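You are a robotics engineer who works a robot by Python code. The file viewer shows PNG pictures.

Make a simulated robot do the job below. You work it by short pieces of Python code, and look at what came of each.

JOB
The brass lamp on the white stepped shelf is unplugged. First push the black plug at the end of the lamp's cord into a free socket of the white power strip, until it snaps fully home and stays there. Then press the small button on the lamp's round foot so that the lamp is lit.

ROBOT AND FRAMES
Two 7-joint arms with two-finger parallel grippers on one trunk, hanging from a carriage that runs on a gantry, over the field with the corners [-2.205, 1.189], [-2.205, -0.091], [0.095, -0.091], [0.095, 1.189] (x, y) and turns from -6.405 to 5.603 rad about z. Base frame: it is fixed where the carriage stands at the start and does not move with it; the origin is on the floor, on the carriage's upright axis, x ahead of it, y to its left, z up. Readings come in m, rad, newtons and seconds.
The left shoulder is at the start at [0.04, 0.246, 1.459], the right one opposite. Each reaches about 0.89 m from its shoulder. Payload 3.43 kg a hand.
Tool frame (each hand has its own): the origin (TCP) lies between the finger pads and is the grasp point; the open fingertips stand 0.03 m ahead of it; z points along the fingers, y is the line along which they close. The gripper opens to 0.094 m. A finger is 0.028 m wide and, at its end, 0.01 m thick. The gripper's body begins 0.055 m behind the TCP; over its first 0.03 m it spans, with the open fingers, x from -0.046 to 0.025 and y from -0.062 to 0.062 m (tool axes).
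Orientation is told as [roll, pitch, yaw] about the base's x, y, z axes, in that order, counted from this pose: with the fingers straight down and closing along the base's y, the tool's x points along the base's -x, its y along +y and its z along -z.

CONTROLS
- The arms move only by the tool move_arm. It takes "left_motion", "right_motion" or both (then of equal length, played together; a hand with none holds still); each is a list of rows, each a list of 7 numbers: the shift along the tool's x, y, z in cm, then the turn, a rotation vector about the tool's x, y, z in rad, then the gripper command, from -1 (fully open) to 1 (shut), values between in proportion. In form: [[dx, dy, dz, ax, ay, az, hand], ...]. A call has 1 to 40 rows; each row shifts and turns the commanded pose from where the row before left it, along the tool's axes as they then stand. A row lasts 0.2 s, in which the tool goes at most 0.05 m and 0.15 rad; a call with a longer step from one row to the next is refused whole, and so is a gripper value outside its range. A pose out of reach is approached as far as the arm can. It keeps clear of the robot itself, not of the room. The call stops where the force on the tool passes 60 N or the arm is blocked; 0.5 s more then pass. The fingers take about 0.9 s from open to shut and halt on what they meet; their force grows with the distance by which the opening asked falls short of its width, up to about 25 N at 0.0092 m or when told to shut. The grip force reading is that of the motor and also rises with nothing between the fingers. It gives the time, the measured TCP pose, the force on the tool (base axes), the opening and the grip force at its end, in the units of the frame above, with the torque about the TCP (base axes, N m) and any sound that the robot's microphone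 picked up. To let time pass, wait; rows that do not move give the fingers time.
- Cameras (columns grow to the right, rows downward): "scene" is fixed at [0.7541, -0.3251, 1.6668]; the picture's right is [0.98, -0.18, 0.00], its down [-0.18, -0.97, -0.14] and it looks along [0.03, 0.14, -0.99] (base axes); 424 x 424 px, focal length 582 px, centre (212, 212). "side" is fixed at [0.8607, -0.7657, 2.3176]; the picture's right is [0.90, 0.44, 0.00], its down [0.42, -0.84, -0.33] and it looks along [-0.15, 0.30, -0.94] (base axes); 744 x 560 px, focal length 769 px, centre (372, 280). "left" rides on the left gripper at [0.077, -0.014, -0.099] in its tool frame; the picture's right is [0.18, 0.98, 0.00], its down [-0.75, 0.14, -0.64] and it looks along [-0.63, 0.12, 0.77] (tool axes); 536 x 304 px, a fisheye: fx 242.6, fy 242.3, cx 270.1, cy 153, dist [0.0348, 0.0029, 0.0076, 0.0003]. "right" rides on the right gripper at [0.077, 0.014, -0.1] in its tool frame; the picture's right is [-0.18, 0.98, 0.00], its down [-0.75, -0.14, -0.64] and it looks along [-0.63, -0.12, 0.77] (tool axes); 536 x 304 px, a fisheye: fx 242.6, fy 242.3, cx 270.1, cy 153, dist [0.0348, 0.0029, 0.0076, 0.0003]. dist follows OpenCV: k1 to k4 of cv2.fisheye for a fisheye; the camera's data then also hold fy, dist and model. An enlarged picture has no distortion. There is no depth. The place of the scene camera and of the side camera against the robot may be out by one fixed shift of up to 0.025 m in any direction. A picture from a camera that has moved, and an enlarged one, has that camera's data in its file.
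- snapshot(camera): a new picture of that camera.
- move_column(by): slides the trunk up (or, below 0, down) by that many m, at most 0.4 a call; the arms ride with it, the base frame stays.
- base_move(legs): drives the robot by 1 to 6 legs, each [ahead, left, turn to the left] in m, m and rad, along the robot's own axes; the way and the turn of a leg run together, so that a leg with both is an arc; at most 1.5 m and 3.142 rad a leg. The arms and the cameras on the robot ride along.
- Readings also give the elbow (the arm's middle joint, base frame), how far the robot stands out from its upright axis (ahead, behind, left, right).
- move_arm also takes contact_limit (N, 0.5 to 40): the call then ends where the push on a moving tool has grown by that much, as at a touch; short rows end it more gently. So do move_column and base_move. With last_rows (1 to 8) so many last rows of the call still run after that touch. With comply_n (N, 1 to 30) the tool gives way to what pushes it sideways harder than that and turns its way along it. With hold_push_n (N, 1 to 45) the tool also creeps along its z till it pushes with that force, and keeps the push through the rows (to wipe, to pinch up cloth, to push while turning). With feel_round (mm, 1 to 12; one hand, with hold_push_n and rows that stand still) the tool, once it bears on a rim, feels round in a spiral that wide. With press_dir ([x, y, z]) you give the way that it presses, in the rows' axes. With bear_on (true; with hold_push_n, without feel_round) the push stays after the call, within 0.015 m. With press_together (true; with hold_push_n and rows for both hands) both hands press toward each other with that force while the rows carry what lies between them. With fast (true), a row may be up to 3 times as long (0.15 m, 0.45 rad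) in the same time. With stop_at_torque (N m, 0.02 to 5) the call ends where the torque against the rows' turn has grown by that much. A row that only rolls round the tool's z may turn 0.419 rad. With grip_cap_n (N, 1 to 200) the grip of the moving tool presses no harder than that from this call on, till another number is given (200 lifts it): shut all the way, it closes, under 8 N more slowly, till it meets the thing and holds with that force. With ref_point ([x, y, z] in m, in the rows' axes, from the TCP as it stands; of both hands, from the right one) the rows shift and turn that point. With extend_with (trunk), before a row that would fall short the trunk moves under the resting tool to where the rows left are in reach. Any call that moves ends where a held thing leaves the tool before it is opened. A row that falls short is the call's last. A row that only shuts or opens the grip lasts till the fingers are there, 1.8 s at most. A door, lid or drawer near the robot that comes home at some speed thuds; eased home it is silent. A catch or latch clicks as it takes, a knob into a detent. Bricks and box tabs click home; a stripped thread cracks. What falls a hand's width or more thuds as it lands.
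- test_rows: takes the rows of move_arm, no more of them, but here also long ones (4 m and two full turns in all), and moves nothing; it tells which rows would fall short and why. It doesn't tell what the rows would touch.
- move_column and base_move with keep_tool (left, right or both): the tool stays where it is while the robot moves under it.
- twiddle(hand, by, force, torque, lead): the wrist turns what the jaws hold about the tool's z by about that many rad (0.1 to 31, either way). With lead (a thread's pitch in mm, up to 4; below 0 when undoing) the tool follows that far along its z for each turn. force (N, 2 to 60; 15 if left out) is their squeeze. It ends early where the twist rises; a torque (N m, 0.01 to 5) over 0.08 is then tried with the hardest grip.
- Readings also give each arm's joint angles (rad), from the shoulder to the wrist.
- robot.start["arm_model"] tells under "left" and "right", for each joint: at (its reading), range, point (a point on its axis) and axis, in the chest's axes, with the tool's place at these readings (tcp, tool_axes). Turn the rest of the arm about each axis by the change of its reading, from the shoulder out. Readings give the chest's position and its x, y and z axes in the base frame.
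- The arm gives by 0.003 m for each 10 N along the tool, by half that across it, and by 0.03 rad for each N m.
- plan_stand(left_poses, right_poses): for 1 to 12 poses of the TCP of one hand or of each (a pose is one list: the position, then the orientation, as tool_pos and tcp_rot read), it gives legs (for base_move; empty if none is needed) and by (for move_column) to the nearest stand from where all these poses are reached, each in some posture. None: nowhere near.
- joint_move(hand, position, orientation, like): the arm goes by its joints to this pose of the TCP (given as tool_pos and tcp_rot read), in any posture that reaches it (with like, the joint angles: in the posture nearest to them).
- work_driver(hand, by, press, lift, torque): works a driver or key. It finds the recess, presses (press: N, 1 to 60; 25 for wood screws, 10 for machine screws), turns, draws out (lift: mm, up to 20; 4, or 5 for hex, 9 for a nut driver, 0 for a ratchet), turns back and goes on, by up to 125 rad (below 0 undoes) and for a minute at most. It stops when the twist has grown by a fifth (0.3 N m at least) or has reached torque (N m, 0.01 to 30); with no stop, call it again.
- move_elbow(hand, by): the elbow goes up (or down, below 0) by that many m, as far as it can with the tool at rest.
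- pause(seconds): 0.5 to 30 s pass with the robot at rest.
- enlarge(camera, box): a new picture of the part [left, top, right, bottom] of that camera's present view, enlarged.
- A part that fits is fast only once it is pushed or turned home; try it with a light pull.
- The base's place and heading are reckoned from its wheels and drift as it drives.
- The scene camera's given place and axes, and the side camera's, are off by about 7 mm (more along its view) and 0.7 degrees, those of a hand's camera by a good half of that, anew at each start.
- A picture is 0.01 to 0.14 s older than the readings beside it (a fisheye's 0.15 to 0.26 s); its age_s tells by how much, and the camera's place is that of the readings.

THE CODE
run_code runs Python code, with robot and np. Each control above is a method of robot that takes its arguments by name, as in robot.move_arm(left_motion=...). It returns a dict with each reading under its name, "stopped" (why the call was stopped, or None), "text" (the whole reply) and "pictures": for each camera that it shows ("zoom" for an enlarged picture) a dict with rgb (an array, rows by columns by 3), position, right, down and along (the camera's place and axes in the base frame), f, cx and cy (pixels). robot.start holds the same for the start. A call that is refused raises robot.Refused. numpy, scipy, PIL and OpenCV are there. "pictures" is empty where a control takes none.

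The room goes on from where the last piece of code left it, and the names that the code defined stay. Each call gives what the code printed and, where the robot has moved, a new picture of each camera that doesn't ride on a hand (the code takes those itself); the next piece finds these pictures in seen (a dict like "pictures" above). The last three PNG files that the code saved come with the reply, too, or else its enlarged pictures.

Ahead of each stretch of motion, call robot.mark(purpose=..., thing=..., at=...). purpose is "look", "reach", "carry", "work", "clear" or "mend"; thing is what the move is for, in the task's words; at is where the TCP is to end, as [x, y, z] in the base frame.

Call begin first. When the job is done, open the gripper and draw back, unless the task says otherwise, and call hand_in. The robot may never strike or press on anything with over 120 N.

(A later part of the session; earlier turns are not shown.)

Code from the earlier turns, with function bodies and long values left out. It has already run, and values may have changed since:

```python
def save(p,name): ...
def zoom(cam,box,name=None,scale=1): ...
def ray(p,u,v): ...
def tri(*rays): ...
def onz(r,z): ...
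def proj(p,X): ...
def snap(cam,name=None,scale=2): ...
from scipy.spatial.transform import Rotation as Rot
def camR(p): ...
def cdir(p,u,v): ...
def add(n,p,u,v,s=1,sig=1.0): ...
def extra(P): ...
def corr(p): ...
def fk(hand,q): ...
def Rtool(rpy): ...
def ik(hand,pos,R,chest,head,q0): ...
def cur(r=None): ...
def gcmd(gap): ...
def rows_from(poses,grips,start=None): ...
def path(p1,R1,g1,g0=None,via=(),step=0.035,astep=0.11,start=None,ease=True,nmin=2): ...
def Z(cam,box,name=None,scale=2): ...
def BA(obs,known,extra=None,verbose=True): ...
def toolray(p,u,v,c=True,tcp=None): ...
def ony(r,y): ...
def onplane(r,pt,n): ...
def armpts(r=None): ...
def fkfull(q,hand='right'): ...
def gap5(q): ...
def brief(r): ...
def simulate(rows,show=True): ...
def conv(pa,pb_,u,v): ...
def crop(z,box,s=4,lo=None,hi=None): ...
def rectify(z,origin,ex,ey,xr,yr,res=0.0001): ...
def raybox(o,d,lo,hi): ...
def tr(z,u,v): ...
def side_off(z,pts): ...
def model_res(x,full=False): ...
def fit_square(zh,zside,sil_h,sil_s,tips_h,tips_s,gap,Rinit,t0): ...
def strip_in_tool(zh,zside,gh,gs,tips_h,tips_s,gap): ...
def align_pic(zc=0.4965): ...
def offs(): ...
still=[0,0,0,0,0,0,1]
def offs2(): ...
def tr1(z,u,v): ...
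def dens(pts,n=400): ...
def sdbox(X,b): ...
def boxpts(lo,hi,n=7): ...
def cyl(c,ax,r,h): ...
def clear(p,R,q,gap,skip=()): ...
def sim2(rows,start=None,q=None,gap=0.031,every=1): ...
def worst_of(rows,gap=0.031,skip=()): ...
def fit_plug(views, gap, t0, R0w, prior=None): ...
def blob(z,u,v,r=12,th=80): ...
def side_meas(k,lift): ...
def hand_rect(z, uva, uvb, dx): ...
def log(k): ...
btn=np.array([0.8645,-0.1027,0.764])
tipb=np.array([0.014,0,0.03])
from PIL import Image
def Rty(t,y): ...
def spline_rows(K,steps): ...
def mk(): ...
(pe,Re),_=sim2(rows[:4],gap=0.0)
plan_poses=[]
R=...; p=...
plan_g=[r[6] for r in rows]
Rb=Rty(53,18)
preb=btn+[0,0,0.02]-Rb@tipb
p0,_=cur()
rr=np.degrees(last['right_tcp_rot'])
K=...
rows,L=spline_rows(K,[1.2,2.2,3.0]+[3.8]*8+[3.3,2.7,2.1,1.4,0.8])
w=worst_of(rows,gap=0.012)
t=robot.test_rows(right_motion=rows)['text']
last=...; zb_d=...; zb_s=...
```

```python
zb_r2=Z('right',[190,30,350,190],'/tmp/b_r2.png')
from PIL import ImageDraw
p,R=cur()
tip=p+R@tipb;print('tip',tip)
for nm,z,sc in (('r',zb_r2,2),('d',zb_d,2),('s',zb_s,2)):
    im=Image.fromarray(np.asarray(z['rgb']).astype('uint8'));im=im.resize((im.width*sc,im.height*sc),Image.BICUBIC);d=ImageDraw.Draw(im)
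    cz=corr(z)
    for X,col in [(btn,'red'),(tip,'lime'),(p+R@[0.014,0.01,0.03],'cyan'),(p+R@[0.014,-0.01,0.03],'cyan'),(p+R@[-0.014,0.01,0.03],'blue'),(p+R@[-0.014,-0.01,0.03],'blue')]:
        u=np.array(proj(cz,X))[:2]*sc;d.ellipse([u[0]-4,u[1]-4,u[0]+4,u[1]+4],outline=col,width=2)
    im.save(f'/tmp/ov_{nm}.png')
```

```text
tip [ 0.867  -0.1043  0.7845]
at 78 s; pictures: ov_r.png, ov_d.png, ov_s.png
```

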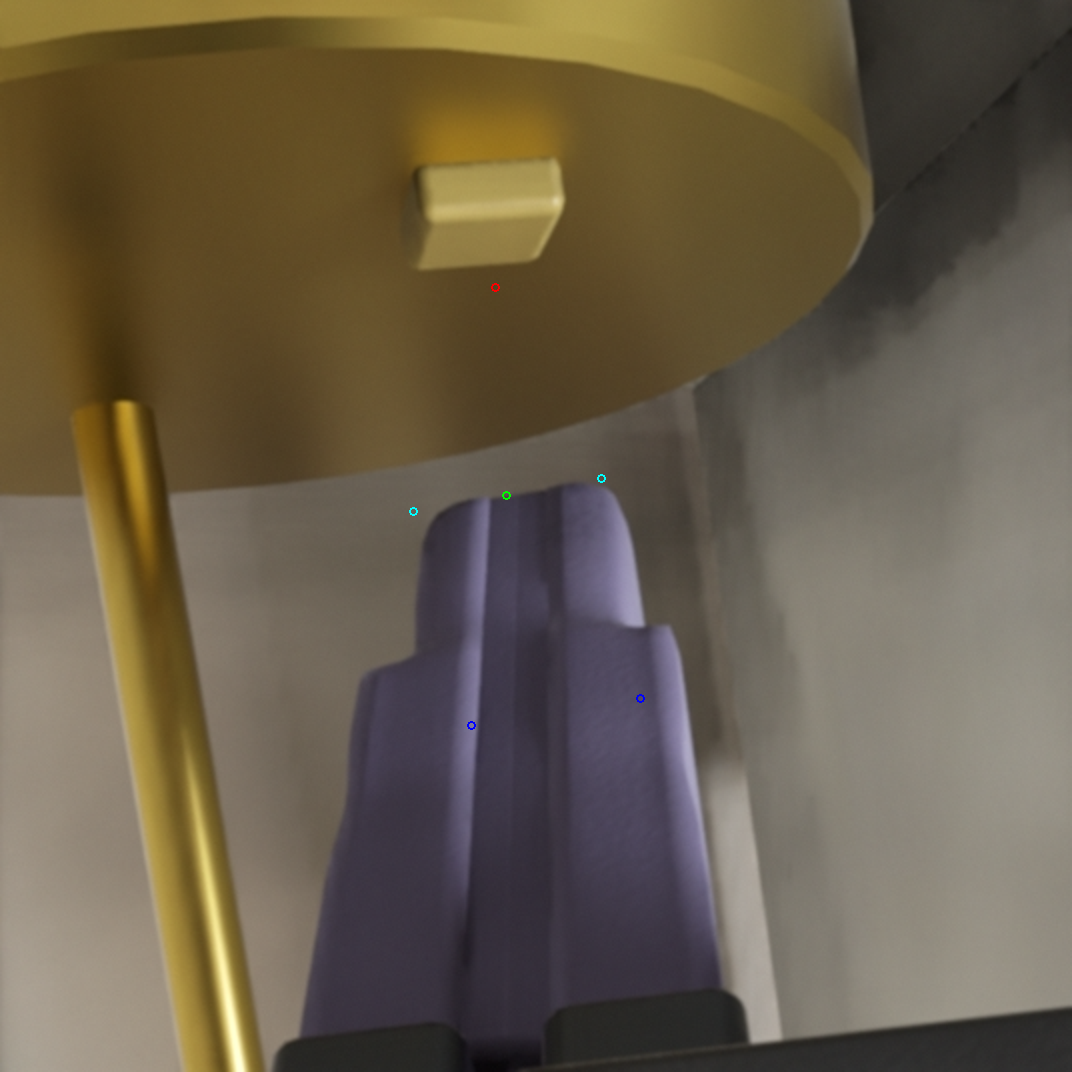

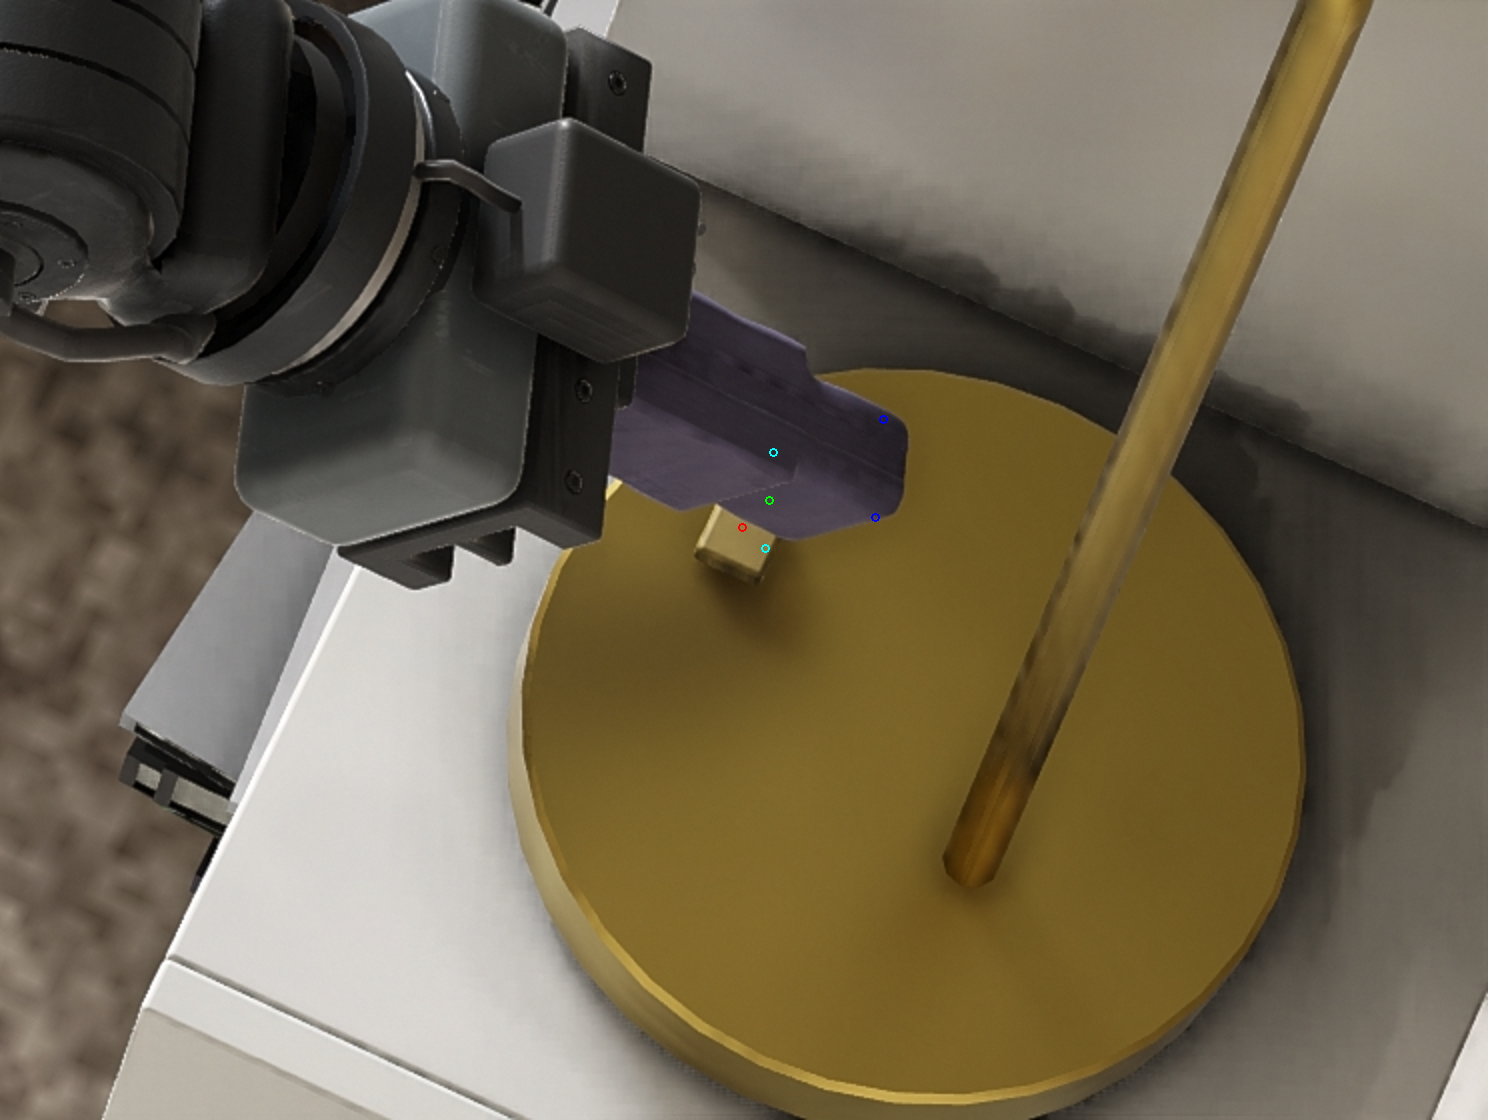

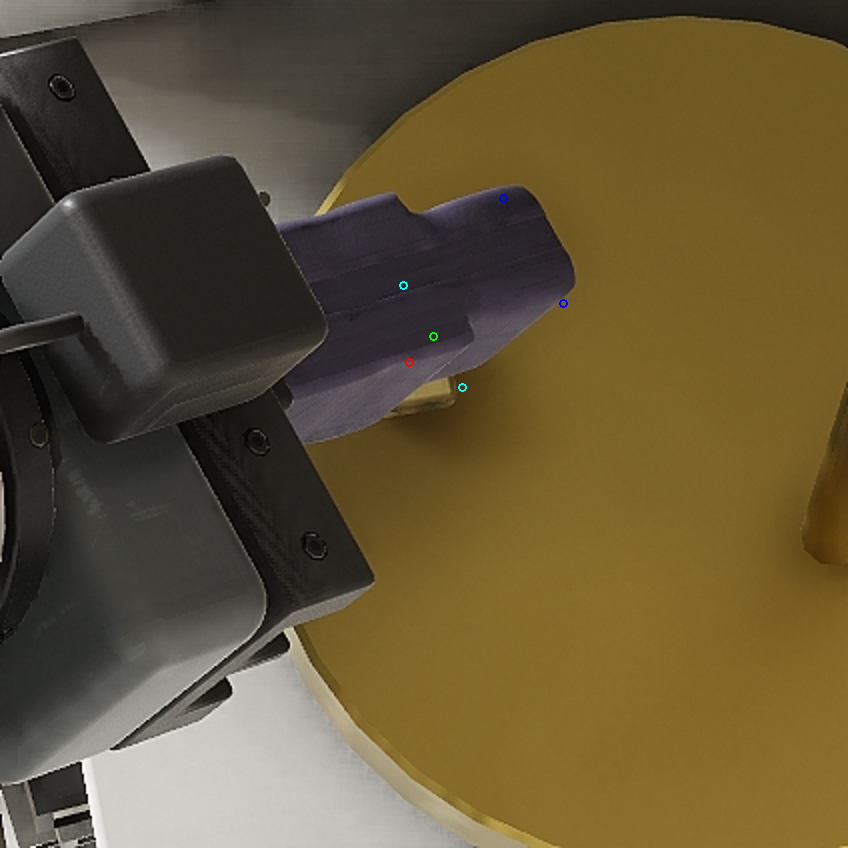

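```python
B,res=tri(ray(corr(zb_r2),243,119),ray(corr(zb_d),370.5,266.5),ray(corr(zb_s),204.5,181.5));print(B,res)
p,R=cur();off=R@tipb
xy=B[:2]+[-0.001,0]
assert np.linalg.norm(B-btn)<0.008
zs=[B[2]+0.020,B[2]+0.015,B[2]+0.010,B[2]+0.006,B[2]+0.003]+list(B[2]+0.001-0.0015*np.arange(0,8))
fr=[0.35,0.7,0.9]+[1]*20
t0=p+off
poses=[(np.r_[t0[:2]+(xy-t0[:2])*f,z]-off,R) for z,f in zip(zs,fr)]
rows=rows_from(poses,[1]*len(poses))
print(worst_of(rows,gap=0,skip=('fing-foot','fing-riser')))
robot.mark(purpose="work",thing="small button on the lamp's round foot",at=[float(x) for x in np.r_[xy,B[2]-0.004]-off])
last=robot.move_arm(right_motion=rows,contact_limit=7)
brief(last);p,R=cur();print('tip',p+R@tipb)
z=Z('right',[190,50,350,190],'/tmp/b_r3.png')
```

```text
[ 0.8649 -0.102   0.7591] [0.0008115188296696854, 0.00028367715586958626, 0.0005709900205104491]
('fing-rod', 22)
stopped stopped in row 11 (right hand): the force on the tool changed by as much as was asked; the commanded pose now lies on the row's line, as far along as the tool got
t: 80.7
right_tool_pos: [0.8482, -0.104, 0.7872]
right_tcp_rot: [0.007, -0.924, 0.306]
right_contact_force: [-0.1, -0.3, 2.3]
right_wrist_torque: [0.0, -0.06, 0.0]
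right_finger_gap: 0.0002
right_grasp_force: 19.5
right_joint angles: [0.545, 0.112, 0.527, 1.96, -0.271, -1.576, 0.052]
right_elbow: [0.4607, -0.1695, 0.6374]
robot x, y, heading: [0.0872, -0.0844, 0.687]
chest position: [0.0884, -0.0876, 0.9102]
heard: click
stopped in row 11 (right hand): the force on the tool changed by as much as was asked; the commanded pose now lies on the row's line, as far along as the tool got
tip [ 0.8629 -0.0991  0.7579]
at 81 s; pictures: scene, side, b_r3.png
```

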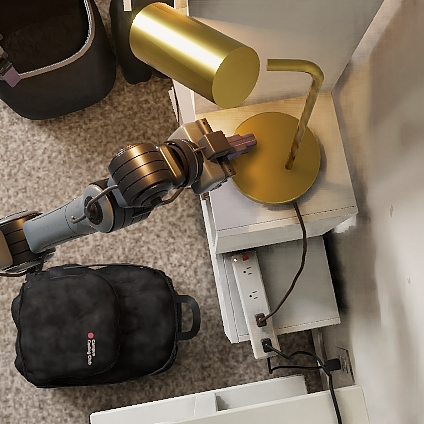

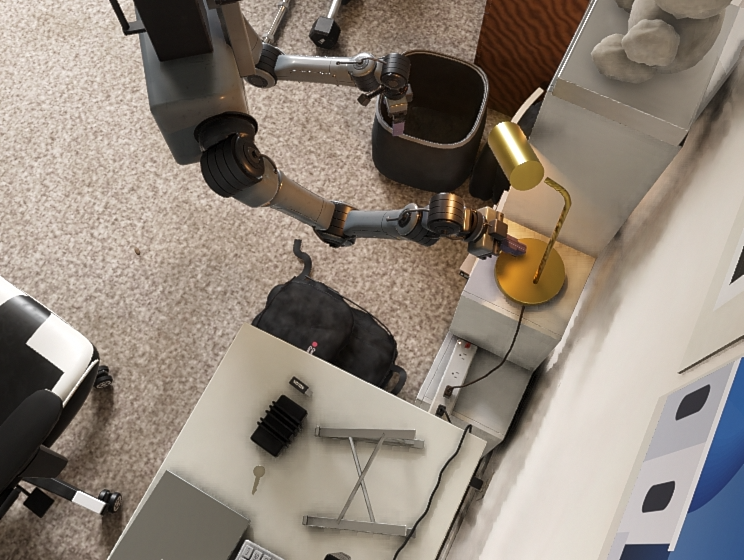

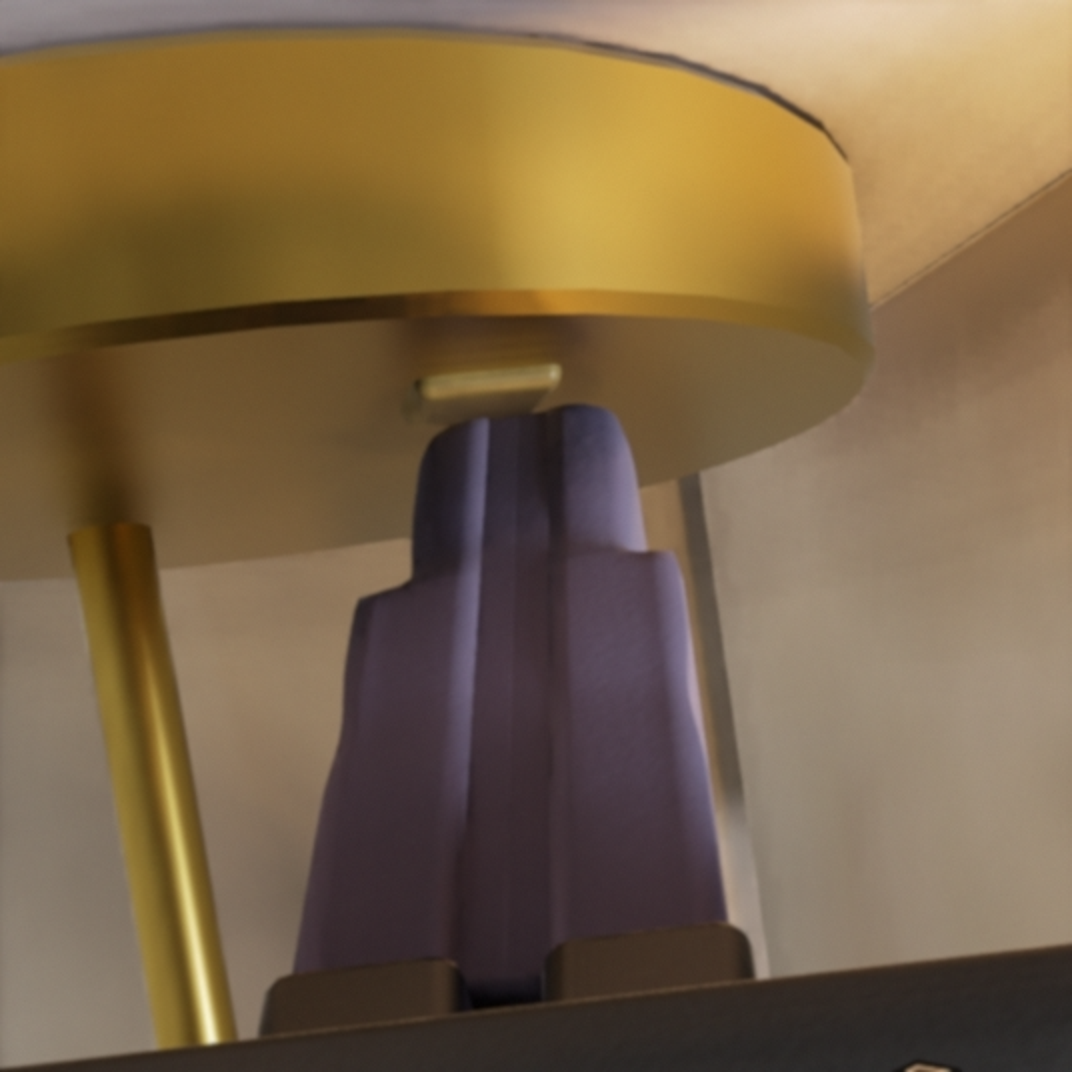

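```python
p0,_=cur();rr=np.degrees(last['right_tcp_rot'])
done=False
for end in ([0.745,-0.245,0.835,57,17,0.094],[0.755,-0.255,0.84,59,17,0.094],[0.77,-0.265,0.845,62,17,0.094]):
    K=[[*p0,-rr[1],rr[2],0.0],
     [*(p0+[-0.003,-0.002,0.016]),53,17.5,0.0],
     [0.826,-0.128,0.826,55,17.5,0.015],
     [(0.826+end[0])/2,(-0.128+end[1])/2,0.837,(55+end[3])/2+1,17,0.06],
     end]
    rows,L=spline_rows(K,[0.7,1.2,1.8,2.5,3,3,3,2.5,1.8,1.0])
    rows[-1][6]=-1;rows[-2][6]=-1
    _=sim2(rows,gap=0.0)
    w=worst_of(rows,gap=0.0,skip=('fing-foot',));t=robot.test_rows(right_motion=rows)['text'];print(L,w,t)
    if w[1]>=12 and 'every row' in t:
        robot.mark(purpose="clear",thing="brass lamp",at=end[:3])
        last=robot.move_arm(right_motion=rows);brief(last);done=True;break
if done:
    Z('scene',[215,240,345,370],'/tmp/f_plug.png')
    Z('side',[400,100,620,430],'/tmp/f_side.png',scale=1)
    snap('right','/tmp/f_r.png')
```

```text
[ 0.847 -0.104  0.794] el [ 0.46 -0.17  0.64] q [ 0.12  0.51  1.97 -0.27 -1.59] 0.0 [('fing-foot', 6), ('fing-rod', 27), ('fing-riser', 29), ('body-tall', 36)]
[ 0.845 -0.107  0.805] el [ 0.47 -0.17  0.64] q [ 0.12  0.51  1.98 -0.27 -1.62] 0.0 [('fing-foot', 17), ('fing-rod', 27), ('body-tall', 38), ('fing-riser', 40)]
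[ 0.837 -0.115  0.817] el [ 0.47 -0.16  0.65] q [ 0.1   0.54  2.02 -0.27 -1.65] 0.0 [('fing-rod', 25), ('fing-foot', 29), ('body-tall', 47), ('j6-shade', 50)]
[ 0.822 -0.133  0.828] el [ 0.46 -0.15  0.65] q [ 0.06  0.6   2.09 -0.28 -1.68] 0.0 [('fing-rod', 35), ('fing-foot', 41), ('j6-shade', 50), ('fing-riser', 64)]
[ 0.806 -0.156  0.835] el [ 0.46 -0.13  0.65] q [ 0.01  0.68  2.16 -0.28 -1.72] 0.0 [('fing-foot', 48), ('fing-rod', 53), ('j6-shade', 57), ('fing-riser', 71)]
[ 0.79  -0.18   0.837] el [ 0.45 -0.12  0.65] q [-0.04  0.76  2.23 -0.27 -1.76] 0.0 [('fing-foot', 53), ('j6-shade', 66), ('fing-riser', 73), ('fing-rod', 77)]
[ 0.774 -0.203  0.837] el [ 0.45 -0.11  0.66] q [-0.07  0.84  2.29 -0.25 -1.81] 0.0 [('fing-foot', 68), ('fing-riser', 73), ('j6-shade', 82), ('body-shade', 100)]
[ 0.76  -0.223  0.836] el [ 0.45 -0.1   0.66] q [-0.1   0.91  2.33 -0.23 -1.85] 0.0 [('fing-riser', 76), ('fing-foot', 85), ('j6-shade', 102), ('body-shade', 108)]
[ 0.751 -0.237  0.835] el [ 0.45 -0.09  0.67] q [-0.11  0.95  2.36 -0.21 -1.88] 0.0 [('fing-riser', 84), ('fing-foot', 95), ('fing-books', 109), ('body-shade', 116)]
[ 0.745 -0.245  0.835] el [ 0.46 -0.09  0.67] q [-0.11  0.98  2.37 -0.2  -1.9 ] 0.0 [('fing-riser', 86), ('fing-foot', 99), ('fing-books', 110), ('body-shade', 122)]
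0.19662409527848096 ('fing-rod', 25) right hand would fall short: row 6, 7, 8, 9, 10 (row 6: the arm would meet the robot's body; short by 0.012 m and 0.0 rad; another posture of the arm reaches the last pose; with extend_with the robot looks for a place from which the rows are in reach)
[ 0.847 -0.104  0.794] el [ 0.46 -0.17  0.64] q [ 0.12  0.51  1.97 -0.27 -1.59] 0.0 [('fing-foot', 6), ('fing-rod', 27), ('fing-riser', 29), ('body-tall', 36)]
[ 0.845 -0.107  0.805] el [ 0.47 -0.17  0.64] q [ 0.12  0.51  1.98 -0.27 -1.62] 0.0 [('fing-foot', 17), ('fing-rod', 27), ('body-tall', 38), ('fing-riser', 40)]
[ 0.836 -0.115  0.818] el [ 0.47 -0.16  0.65] q [ 0.1   0.54  2.02 -0.27 -1.65] 0.0 [('fing-rod', 25), ('fing-foot', 30), ('body-tall', 48), ('j6-shade', 50)]
[ 0.822 -0.134  0.828] el [ 0.46 -0.15  0.65] q [ 0.06  0.6   2.09 -0.28 -1.68] 0.0 [('fing-rod', 35), ('fing-foot', 41), ('j6-shade', 50), ('fing-riser', 64)]
[ 0.807 -0.158  0.835] el [ 0.46 -0.13  0.65] q [ 0.01  0.69  2.16 -0.28 -1.71] 0.0 [('fing-foot', 48), ('fing-rod', 52), ('j6-shade', 57), ('fing-riser', 71)]
[ 0.794 -0.184  0.837] el [ 0.45 -0.12  0.65] q [-0.05  0.78  2.22 -0.27 -1.74] 0.0 [('fing-foot', 53), ('j6-shade', 66), ('fing-riser', 73), ('fing-rod', 77)]
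[ 0.781 -0.21   0.838] el [ 0.45 -0.1   0.66] q [-0.09  0.88  2.27 -0.25 -1.78] 0.0 [('fing-foot', 69), ('fing-riser', 74), ('j6-shade', 85), ('fing-rod', 94)]
[ 0.769 -0.231  0.839] el [ 0.46 -0.09  0.67] q [-0.11  0.95  2.31 -0.23 -1.82] 0.0 [('fing-riser', 79), ('fing-foot', 80), ('j6-shade', 106), ('fing-rod', 110)]
[ 0.76  -0.247  0.84 ] el [ 0.46 -0.09  0.68] q [-0.11  1.    2.34 -0.21 -1.85] 0.0 [('fing-riser', 83), ('fing-foot', 89), ('fing-books', 115), ('body-shade', 120)]
[ 0.755 -0.255  0.84 ] el [ 0.46 -0.08  0.68] q [-0.11  1.03  2.35 -0.2  -1.87] 0.0 [('fing-riser', 85), ('fing-foot', 93), ('fing-books', 117), ('body-shade', 126)]
0.19983610766298607 ('fing-rod', 25) every row is in reach
stopped None
t: 83.4
right_tool_pos: [0.7579, -0.2553, 0.8403]
right_tcp_rot: [-0.01, -1.024, 0.308]
right_contact_force: [0.6, 0.6, 0.1]
right_wrist_torque: [-0.02, -0.03, 0.01]
right_finger_gap: 0.0936
right_grasp_force: 0.1
right_joint angles: [0.745, -0.066, 0.974, 2.335, -0.089, -1.871, -0.656]
right_elbow: [0.4648, -0.1014, 0.6711]
robot x, y, heading: [0.0873, -0.0844, 0.687]
chest position: [0.0889, -0.0868, 0.9104]
at 83 s; pictures: scene, side, f_plug.png, f_side.png, f_r.png
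```

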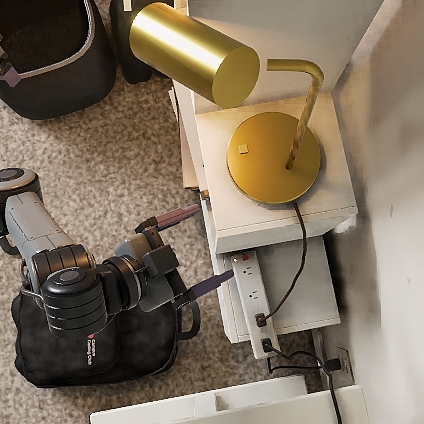

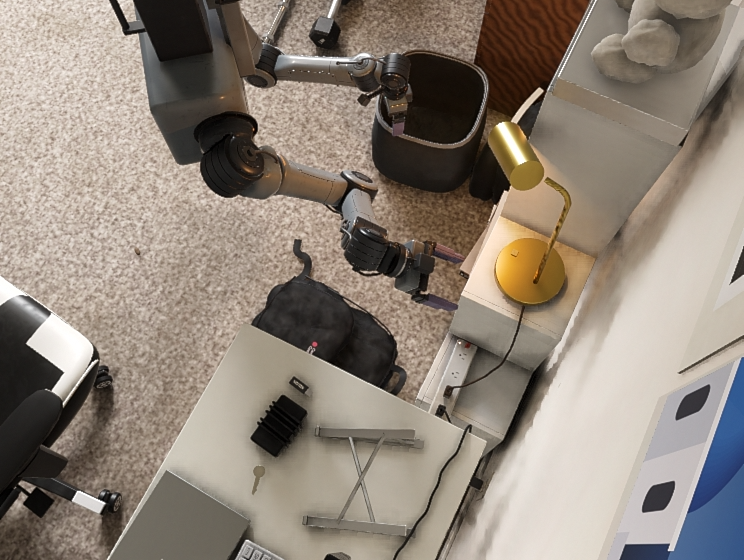

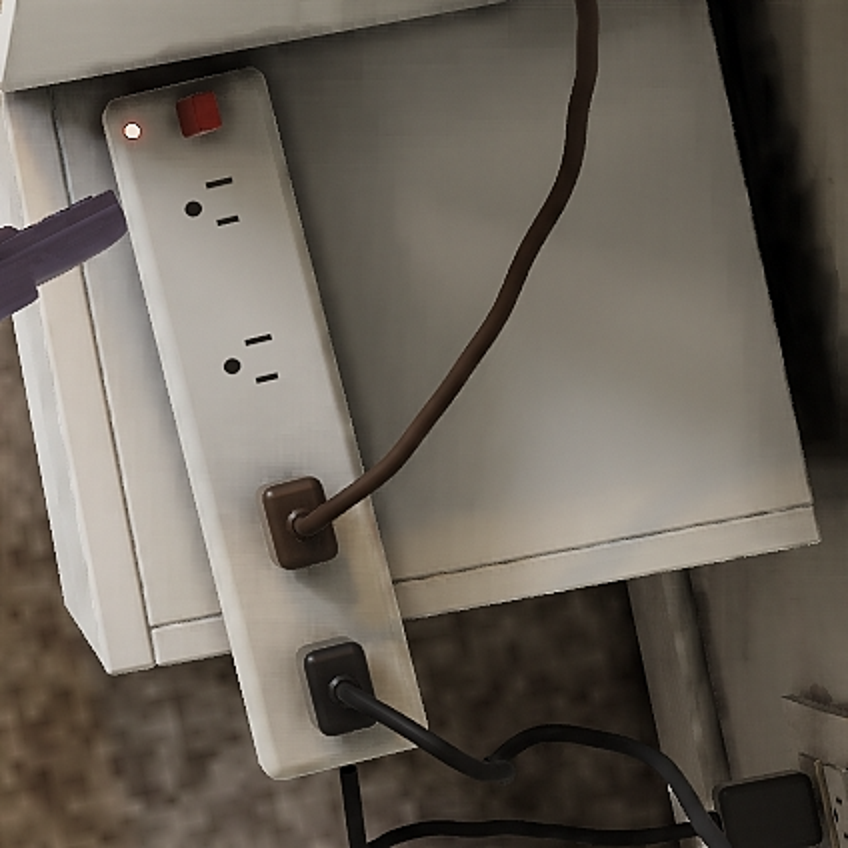

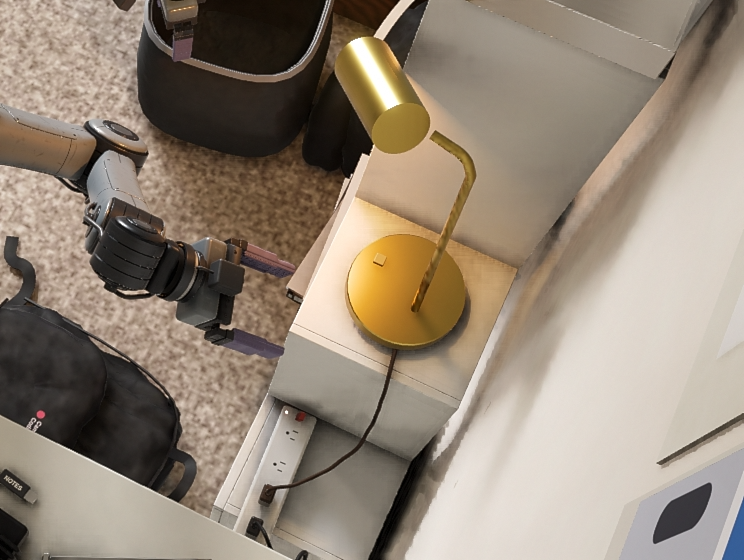

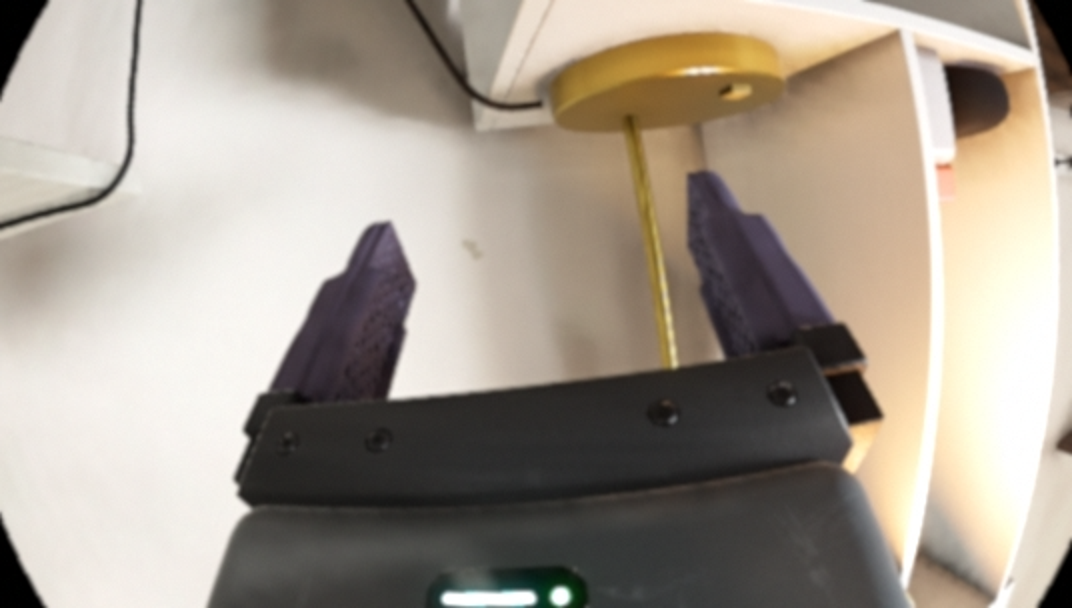

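Request:
hand_in()

```text
Handed in.
```

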